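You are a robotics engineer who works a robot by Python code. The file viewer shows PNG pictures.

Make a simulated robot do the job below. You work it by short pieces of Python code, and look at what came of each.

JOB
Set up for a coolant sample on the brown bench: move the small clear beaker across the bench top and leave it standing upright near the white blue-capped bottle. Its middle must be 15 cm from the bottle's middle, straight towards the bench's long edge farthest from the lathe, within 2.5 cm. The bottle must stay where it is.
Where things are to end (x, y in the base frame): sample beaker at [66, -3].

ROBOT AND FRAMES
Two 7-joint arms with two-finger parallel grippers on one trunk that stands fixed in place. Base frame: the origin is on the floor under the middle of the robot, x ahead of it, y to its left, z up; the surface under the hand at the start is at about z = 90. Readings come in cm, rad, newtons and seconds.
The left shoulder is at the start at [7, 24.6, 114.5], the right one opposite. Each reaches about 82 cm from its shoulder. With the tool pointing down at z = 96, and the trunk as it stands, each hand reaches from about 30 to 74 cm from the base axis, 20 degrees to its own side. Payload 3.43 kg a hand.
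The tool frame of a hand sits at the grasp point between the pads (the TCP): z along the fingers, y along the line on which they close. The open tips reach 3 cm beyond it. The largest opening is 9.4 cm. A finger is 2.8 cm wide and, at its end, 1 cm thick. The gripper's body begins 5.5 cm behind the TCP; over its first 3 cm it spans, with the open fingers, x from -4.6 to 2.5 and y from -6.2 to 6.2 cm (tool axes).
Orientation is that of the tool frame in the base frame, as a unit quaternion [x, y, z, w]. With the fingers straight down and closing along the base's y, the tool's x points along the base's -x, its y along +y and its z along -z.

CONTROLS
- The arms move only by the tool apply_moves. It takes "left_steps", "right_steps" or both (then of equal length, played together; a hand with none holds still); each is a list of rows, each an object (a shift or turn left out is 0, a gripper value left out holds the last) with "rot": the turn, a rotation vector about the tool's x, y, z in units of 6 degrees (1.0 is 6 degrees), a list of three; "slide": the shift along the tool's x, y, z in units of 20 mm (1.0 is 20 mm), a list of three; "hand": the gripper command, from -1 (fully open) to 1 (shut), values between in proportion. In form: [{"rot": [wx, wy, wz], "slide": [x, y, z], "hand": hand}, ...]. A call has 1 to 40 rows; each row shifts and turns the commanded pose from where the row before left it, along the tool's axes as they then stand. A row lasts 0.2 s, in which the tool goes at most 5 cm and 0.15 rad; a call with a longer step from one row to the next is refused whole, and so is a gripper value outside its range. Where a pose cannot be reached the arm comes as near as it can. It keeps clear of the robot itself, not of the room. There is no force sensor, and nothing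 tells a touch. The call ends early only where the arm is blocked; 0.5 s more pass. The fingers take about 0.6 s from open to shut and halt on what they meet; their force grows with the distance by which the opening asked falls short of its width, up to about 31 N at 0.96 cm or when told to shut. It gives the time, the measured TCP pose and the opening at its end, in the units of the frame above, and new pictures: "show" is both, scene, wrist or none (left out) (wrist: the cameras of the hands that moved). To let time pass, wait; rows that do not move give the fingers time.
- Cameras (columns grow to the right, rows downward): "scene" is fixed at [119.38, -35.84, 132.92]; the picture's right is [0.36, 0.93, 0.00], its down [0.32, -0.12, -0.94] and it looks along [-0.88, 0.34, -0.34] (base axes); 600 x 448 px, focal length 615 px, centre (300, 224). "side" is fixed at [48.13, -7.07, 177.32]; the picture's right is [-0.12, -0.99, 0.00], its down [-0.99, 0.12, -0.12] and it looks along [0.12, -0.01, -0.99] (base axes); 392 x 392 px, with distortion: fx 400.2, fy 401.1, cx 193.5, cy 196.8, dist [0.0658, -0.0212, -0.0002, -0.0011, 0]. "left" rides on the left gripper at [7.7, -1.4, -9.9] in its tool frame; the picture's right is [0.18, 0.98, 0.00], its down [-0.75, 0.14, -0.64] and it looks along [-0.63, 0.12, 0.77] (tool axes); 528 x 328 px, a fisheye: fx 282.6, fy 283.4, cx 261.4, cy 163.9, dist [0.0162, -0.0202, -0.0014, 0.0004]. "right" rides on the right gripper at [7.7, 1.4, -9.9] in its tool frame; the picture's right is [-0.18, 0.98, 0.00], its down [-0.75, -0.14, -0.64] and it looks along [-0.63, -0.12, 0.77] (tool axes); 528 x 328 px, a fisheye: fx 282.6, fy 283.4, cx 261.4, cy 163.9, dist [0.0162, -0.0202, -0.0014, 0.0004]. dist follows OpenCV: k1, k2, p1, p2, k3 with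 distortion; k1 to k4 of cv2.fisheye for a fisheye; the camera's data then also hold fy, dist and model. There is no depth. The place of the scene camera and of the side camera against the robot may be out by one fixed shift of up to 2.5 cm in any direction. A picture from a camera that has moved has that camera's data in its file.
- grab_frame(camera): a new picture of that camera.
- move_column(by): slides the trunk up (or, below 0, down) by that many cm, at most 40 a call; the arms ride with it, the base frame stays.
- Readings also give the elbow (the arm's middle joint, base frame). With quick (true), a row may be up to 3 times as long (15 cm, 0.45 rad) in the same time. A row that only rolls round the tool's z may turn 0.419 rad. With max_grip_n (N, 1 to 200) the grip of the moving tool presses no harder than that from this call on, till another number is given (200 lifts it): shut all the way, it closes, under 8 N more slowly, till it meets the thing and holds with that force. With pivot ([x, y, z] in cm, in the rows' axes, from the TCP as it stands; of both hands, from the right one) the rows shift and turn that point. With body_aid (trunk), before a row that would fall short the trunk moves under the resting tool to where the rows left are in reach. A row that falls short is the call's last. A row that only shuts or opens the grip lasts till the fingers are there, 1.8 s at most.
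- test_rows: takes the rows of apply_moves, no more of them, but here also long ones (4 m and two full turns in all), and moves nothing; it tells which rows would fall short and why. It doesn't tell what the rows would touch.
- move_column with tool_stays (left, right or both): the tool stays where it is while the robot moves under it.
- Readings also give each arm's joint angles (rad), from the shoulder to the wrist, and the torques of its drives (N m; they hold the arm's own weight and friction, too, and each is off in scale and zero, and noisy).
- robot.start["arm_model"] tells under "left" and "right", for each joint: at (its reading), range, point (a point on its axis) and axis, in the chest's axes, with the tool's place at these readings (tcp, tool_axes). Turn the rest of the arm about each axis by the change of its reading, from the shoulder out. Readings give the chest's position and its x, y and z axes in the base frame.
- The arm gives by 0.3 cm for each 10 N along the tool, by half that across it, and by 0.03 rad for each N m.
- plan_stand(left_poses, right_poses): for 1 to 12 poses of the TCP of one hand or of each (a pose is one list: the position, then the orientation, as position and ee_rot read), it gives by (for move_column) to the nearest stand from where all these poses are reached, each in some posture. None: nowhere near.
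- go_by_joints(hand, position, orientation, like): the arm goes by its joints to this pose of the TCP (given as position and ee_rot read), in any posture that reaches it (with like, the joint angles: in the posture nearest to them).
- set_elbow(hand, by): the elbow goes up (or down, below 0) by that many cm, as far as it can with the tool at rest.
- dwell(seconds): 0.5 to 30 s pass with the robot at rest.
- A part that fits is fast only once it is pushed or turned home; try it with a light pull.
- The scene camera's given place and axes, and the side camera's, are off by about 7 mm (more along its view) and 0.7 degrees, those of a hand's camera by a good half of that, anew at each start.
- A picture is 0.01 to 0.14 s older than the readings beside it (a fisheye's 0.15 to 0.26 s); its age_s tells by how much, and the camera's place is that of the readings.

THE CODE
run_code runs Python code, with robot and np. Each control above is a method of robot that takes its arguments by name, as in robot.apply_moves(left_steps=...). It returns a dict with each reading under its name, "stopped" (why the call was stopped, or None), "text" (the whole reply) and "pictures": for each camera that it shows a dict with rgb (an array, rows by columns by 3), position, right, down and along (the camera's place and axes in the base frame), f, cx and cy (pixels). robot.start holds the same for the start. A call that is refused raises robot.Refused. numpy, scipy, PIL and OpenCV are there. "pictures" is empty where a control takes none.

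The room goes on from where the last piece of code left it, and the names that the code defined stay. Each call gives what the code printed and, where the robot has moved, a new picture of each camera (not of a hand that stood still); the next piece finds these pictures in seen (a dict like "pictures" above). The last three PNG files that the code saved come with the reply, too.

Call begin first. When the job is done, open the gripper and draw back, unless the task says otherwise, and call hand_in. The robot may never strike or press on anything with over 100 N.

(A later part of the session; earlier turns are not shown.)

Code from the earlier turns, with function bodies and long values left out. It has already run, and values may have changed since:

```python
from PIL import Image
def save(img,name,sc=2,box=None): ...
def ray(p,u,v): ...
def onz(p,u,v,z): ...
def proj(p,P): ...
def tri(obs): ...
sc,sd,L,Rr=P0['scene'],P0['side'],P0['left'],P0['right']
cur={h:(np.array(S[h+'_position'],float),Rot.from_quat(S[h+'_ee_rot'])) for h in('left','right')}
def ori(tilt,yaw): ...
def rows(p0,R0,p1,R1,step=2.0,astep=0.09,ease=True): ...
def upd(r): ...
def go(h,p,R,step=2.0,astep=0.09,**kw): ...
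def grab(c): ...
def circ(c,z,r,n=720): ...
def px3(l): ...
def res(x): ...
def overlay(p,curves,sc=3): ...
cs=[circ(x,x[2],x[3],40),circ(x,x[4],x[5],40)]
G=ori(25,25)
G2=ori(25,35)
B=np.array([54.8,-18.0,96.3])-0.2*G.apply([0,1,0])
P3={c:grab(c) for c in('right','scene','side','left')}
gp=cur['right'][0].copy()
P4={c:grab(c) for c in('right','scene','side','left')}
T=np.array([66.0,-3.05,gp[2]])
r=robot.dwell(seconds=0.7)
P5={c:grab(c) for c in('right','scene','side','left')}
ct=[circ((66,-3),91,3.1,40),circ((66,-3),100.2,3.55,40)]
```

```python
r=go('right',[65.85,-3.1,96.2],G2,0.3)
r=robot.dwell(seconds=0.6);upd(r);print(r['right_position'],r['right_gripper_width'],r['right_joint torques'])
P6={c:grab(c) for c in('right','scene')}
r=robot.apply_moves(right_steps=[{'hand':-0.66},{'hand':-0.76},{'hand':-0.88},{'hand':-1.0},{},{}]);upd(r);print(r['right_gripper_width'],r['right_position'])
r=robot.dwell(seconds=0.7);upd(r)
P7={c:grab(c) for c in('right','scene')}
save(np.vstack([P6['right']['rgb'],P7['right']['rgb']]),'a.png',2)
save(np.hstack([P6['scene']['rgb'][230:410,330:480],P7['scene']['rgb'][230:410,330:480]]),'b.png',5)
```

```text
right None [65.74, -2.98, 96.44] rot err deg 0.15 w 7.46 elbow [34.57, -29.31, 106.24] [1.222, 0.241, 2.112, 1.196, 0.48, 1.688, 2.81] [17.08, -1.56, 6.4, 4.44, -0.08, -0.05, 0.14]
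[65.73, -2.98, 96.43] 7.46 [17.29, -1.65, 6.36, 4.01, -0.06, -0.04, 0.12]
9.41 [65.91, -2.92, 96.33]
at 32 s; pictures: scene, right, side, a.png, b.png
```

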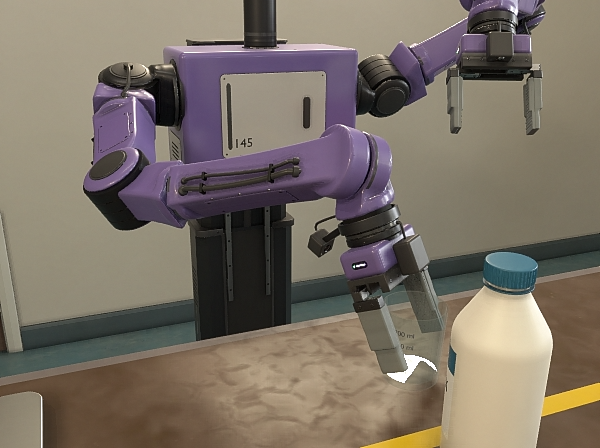

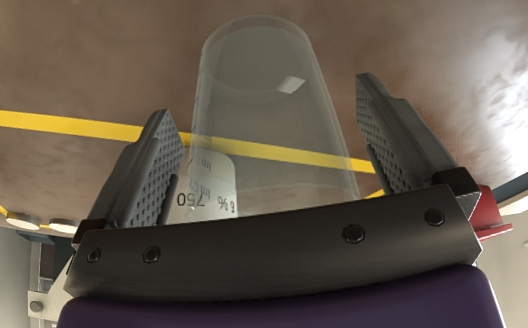

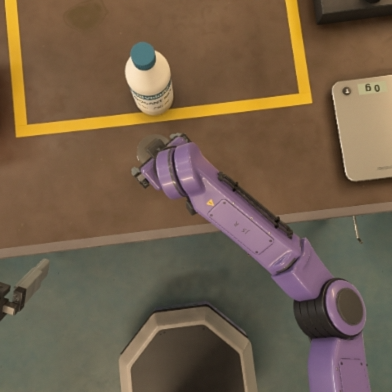

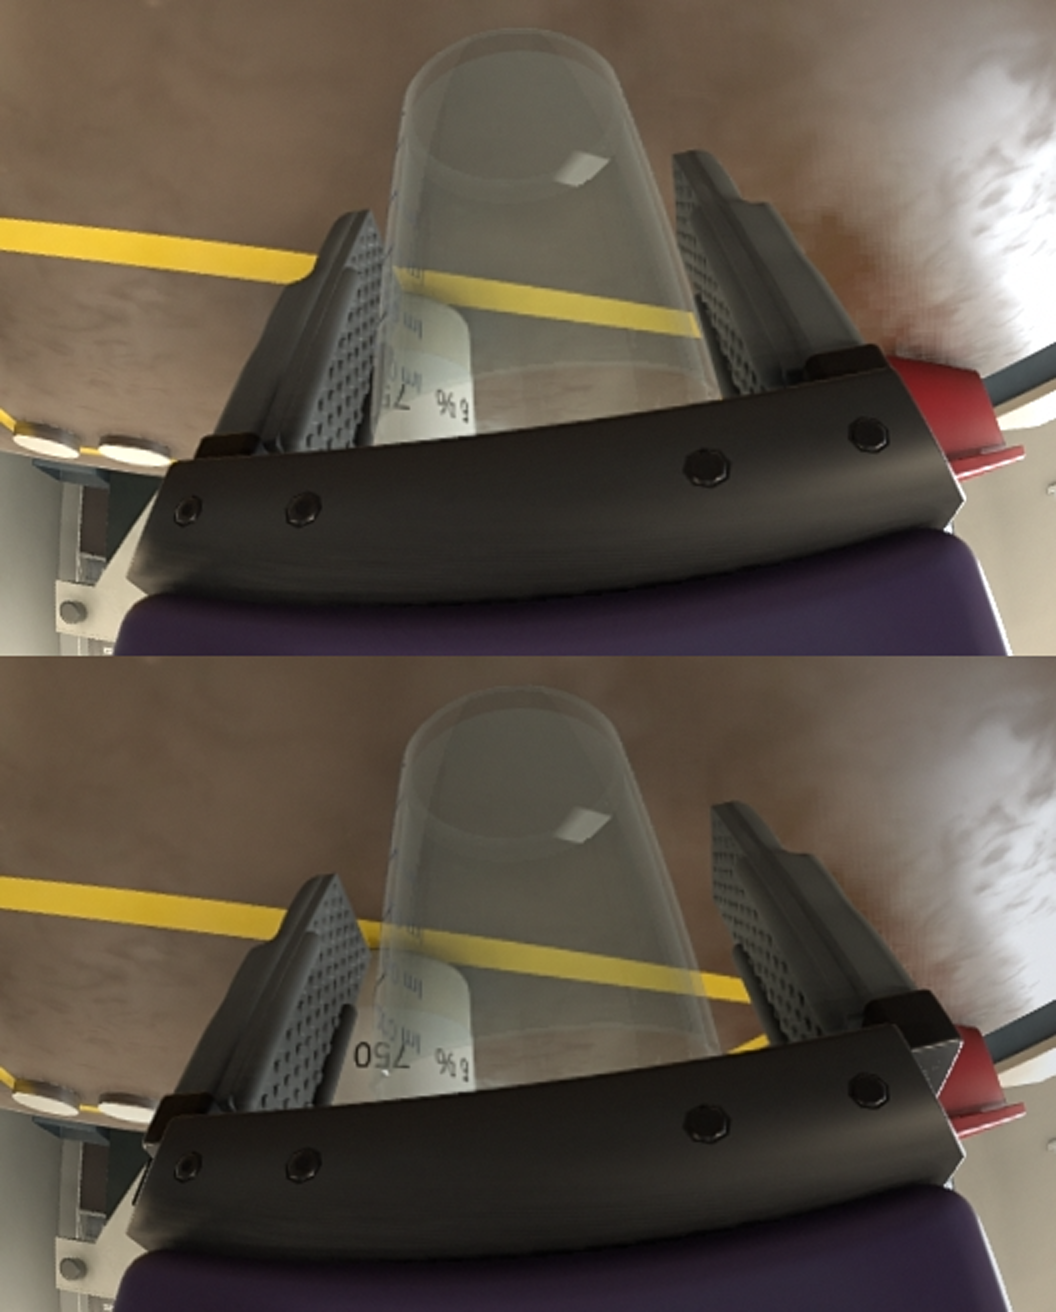

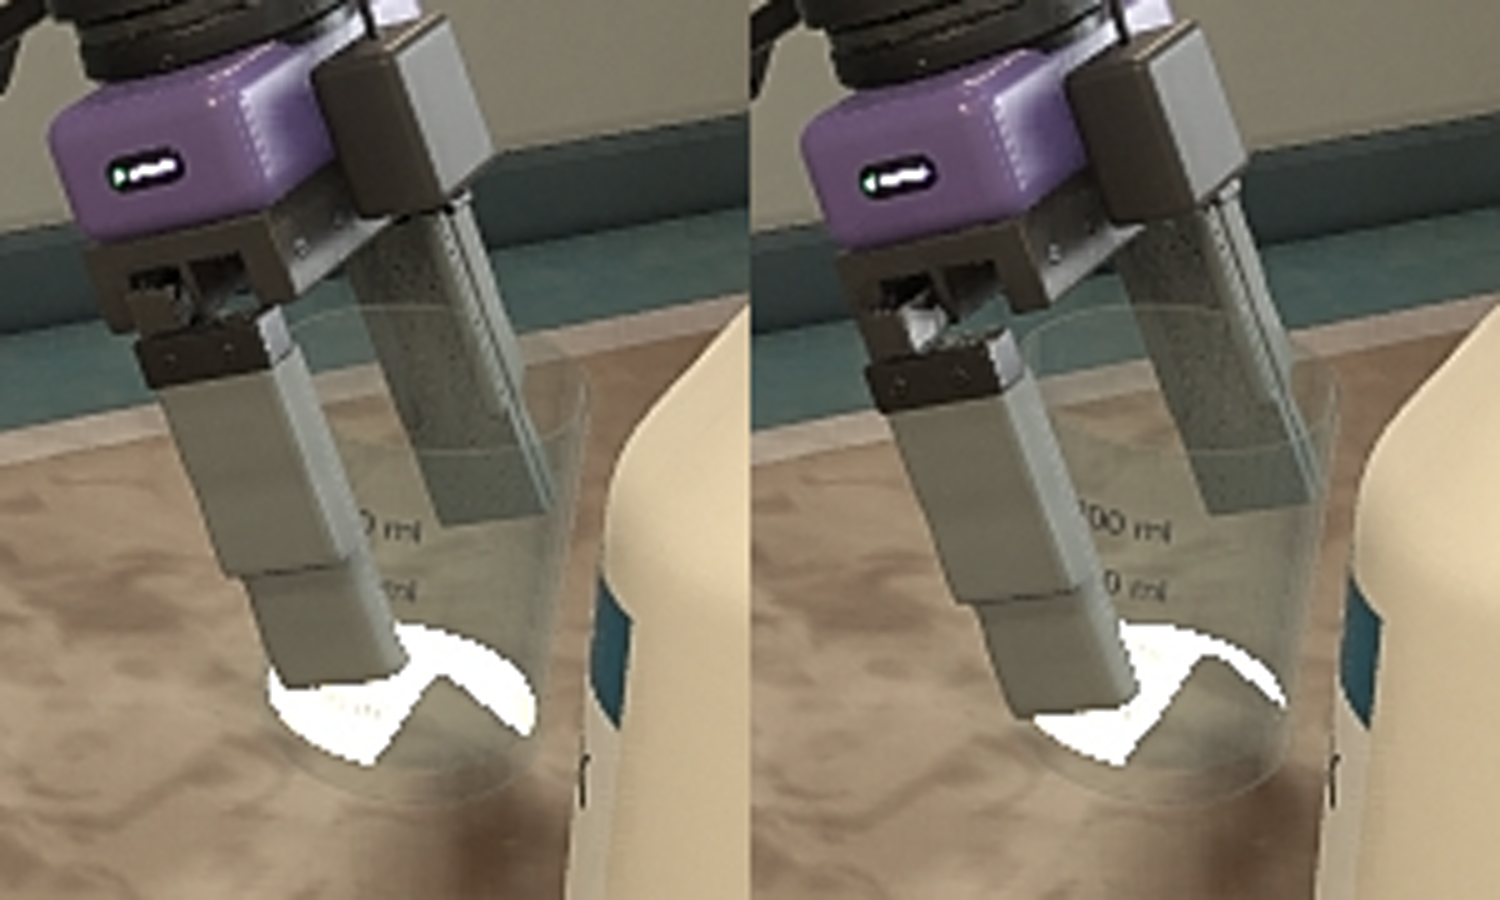

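```python
z2=G2.apply([0,0,1])
r=go('right',cur['right'][0]-11*z2,G2,1.3)
r=go('right',[50,-21,113],ori(25,30),2.5)
r=robot.dwell(seconds=1.5);upd(r)
P8={c:grab(c) for c in('right','scene','side','left')}
ct=[circ((66,-3),90.2,3.1,40),circ((66,-3),99.2,3.55,40),circ((81,-3),90,4,40)]
save(P8['side']['rgb'],'a.png',6,(80,20,240,200));save(P8['scene']['rgb'],'b.png',4,(330,230,570,448));Image.fromarray(overlay(P8['right'],ct,3)).save('c.png')
```

```text
right None [61.94, -5.84, 106.29] rot err deg 0.43 w 9.41 elbow [34.43, -33.27, 110.36] [1.365, 0.382, 2.124, 1.417, 0.538, 1.922, 2.794] [18.94, -0.82, 8.22, 3.07, -0.23, -0.23, 0.16]
right None [50.12, -20.83, 112.84] rot err deg 0.44 w 9.41 elbow [25.57, -46.97, 112.19] [1.335, 0.955, 2.314, 1.984, 0.717, 2.152, 2.81] [12.86, 0.59, 8.17, 0.35, -0.35, -0.24, 0.14]
at 40 s; pictures: scene, right, side, a.png, b.png, c.png
```

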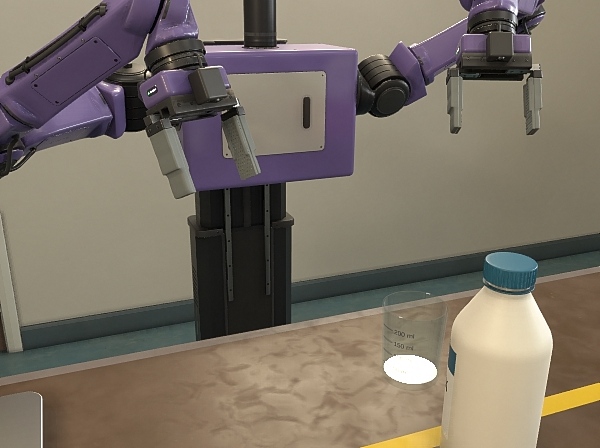

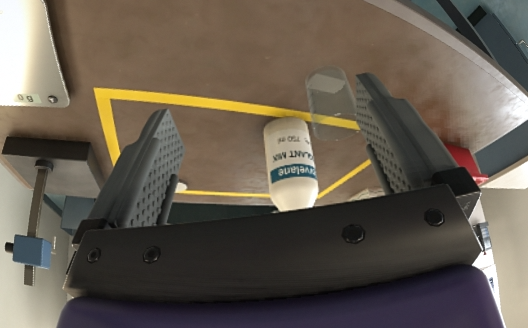

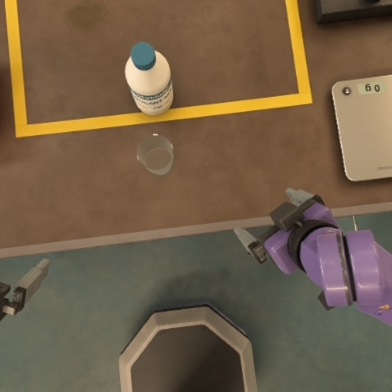

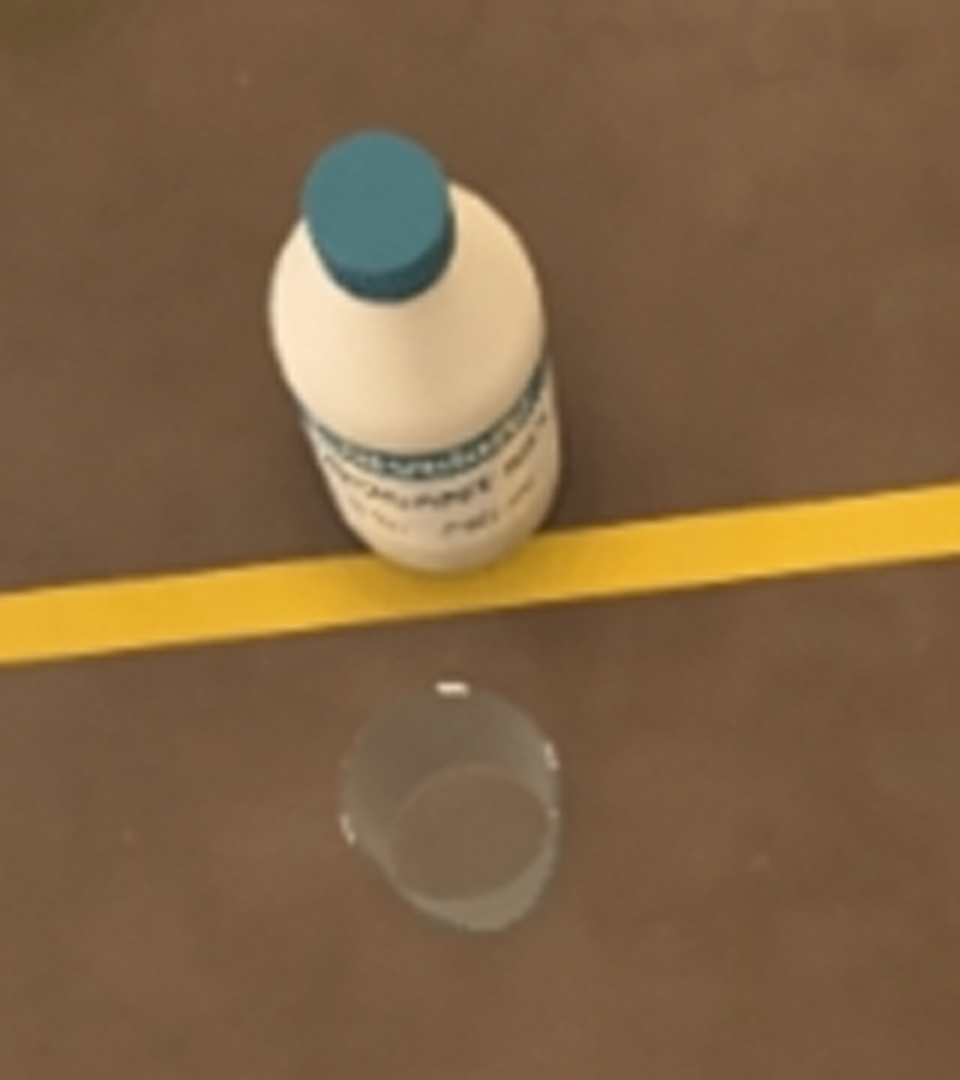

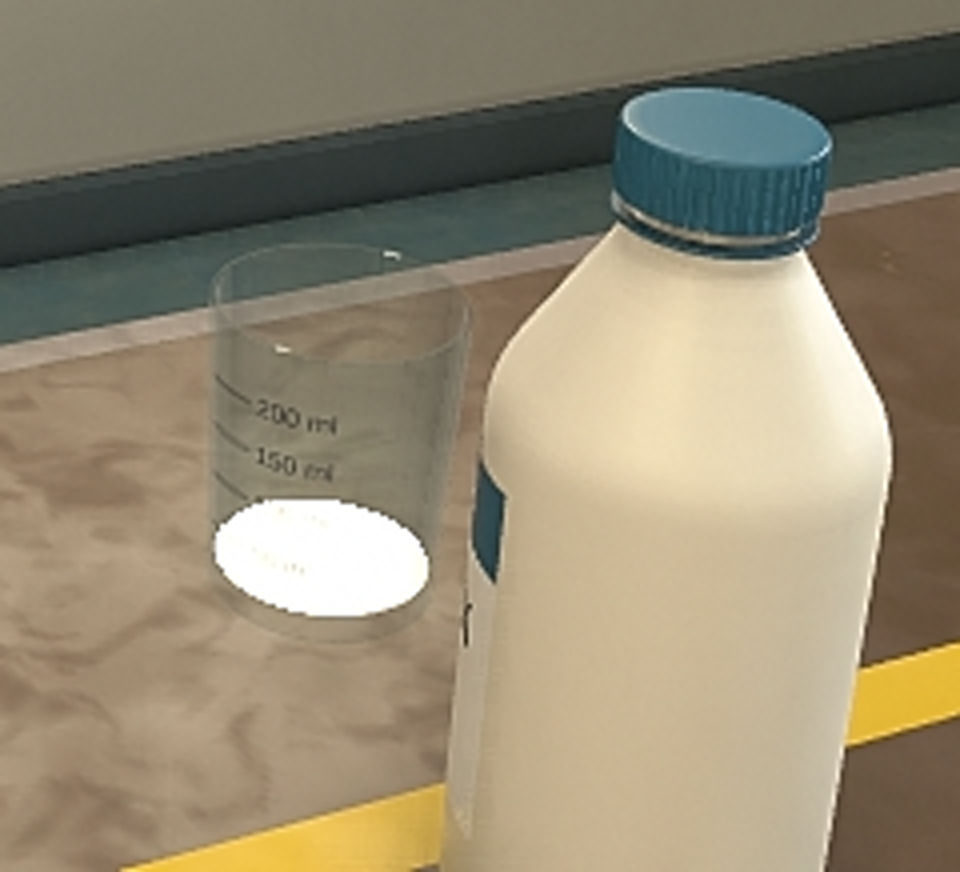

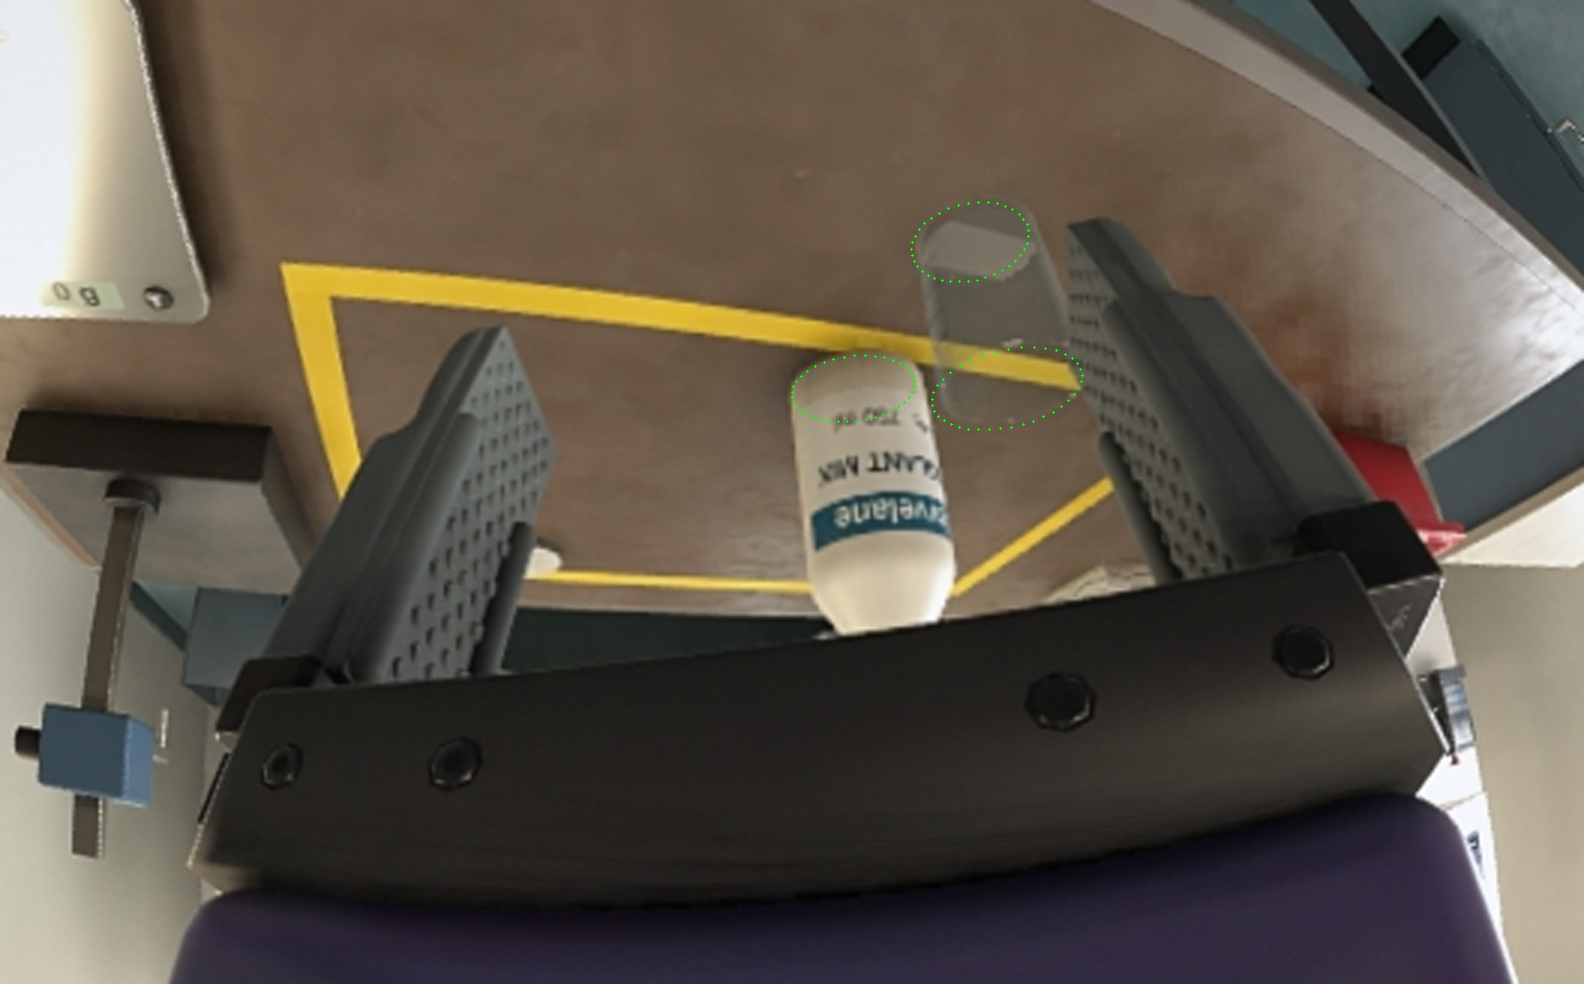

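```python
sd8,sc8=P8['side'],P8['scene']
f6=lambda u,v:(80+(u+.5)/6-.5,20+(v+.5)/6-.5)
f4=lambda u,v:(330+(u+.5)/4-.5,230+(v+.5)/4-.5)
cap,e1=tri([(sd8,*f6(377,202)),(sc8,*f4(726,128))])
rim,e2=tri([(sd8,*f6(450,791)),(sc8,*f4(341,303))])
bot,e3=tri([(sd8,*f6(473,848)),(sc8,*f4(322,558))])
print('cap',cap,e1,'rim',rim,e2,'bottom',bot,e3)
mid=(rim+bot)/2;d=(mid-cap)[:2];print('offset',d,np.linalg.norm(d))
def capc(im):
    a=im[35:80,120:170].astype(int);m=(a[...,2]>a[...,0]+20);v,u=np.nonzero(m);return u.mean().round(2),v.mean().round(2),m.sum()
print(capc(sd['rgb']),capc(sd8['rgb']))
```

```text
cap [ 81.44  -2.29 112.39] [0.18, 0.18] rim [ 67.04  -1.82 101.31] [0.02, 0.02] bottom [66.95 -1.81 93.04] [0.01, 0.01]
offset [-14.445   0.475] 14.45280768570591
(np.float64(22.29), np.float64(19.57), np.int64(426)) (np.float64(22.34), np.float64(19.98), np.int64(451))
at 40 s; pictures: none, as the robot has not moved
```

Request:
hand_in()

```text
Handed in.
```

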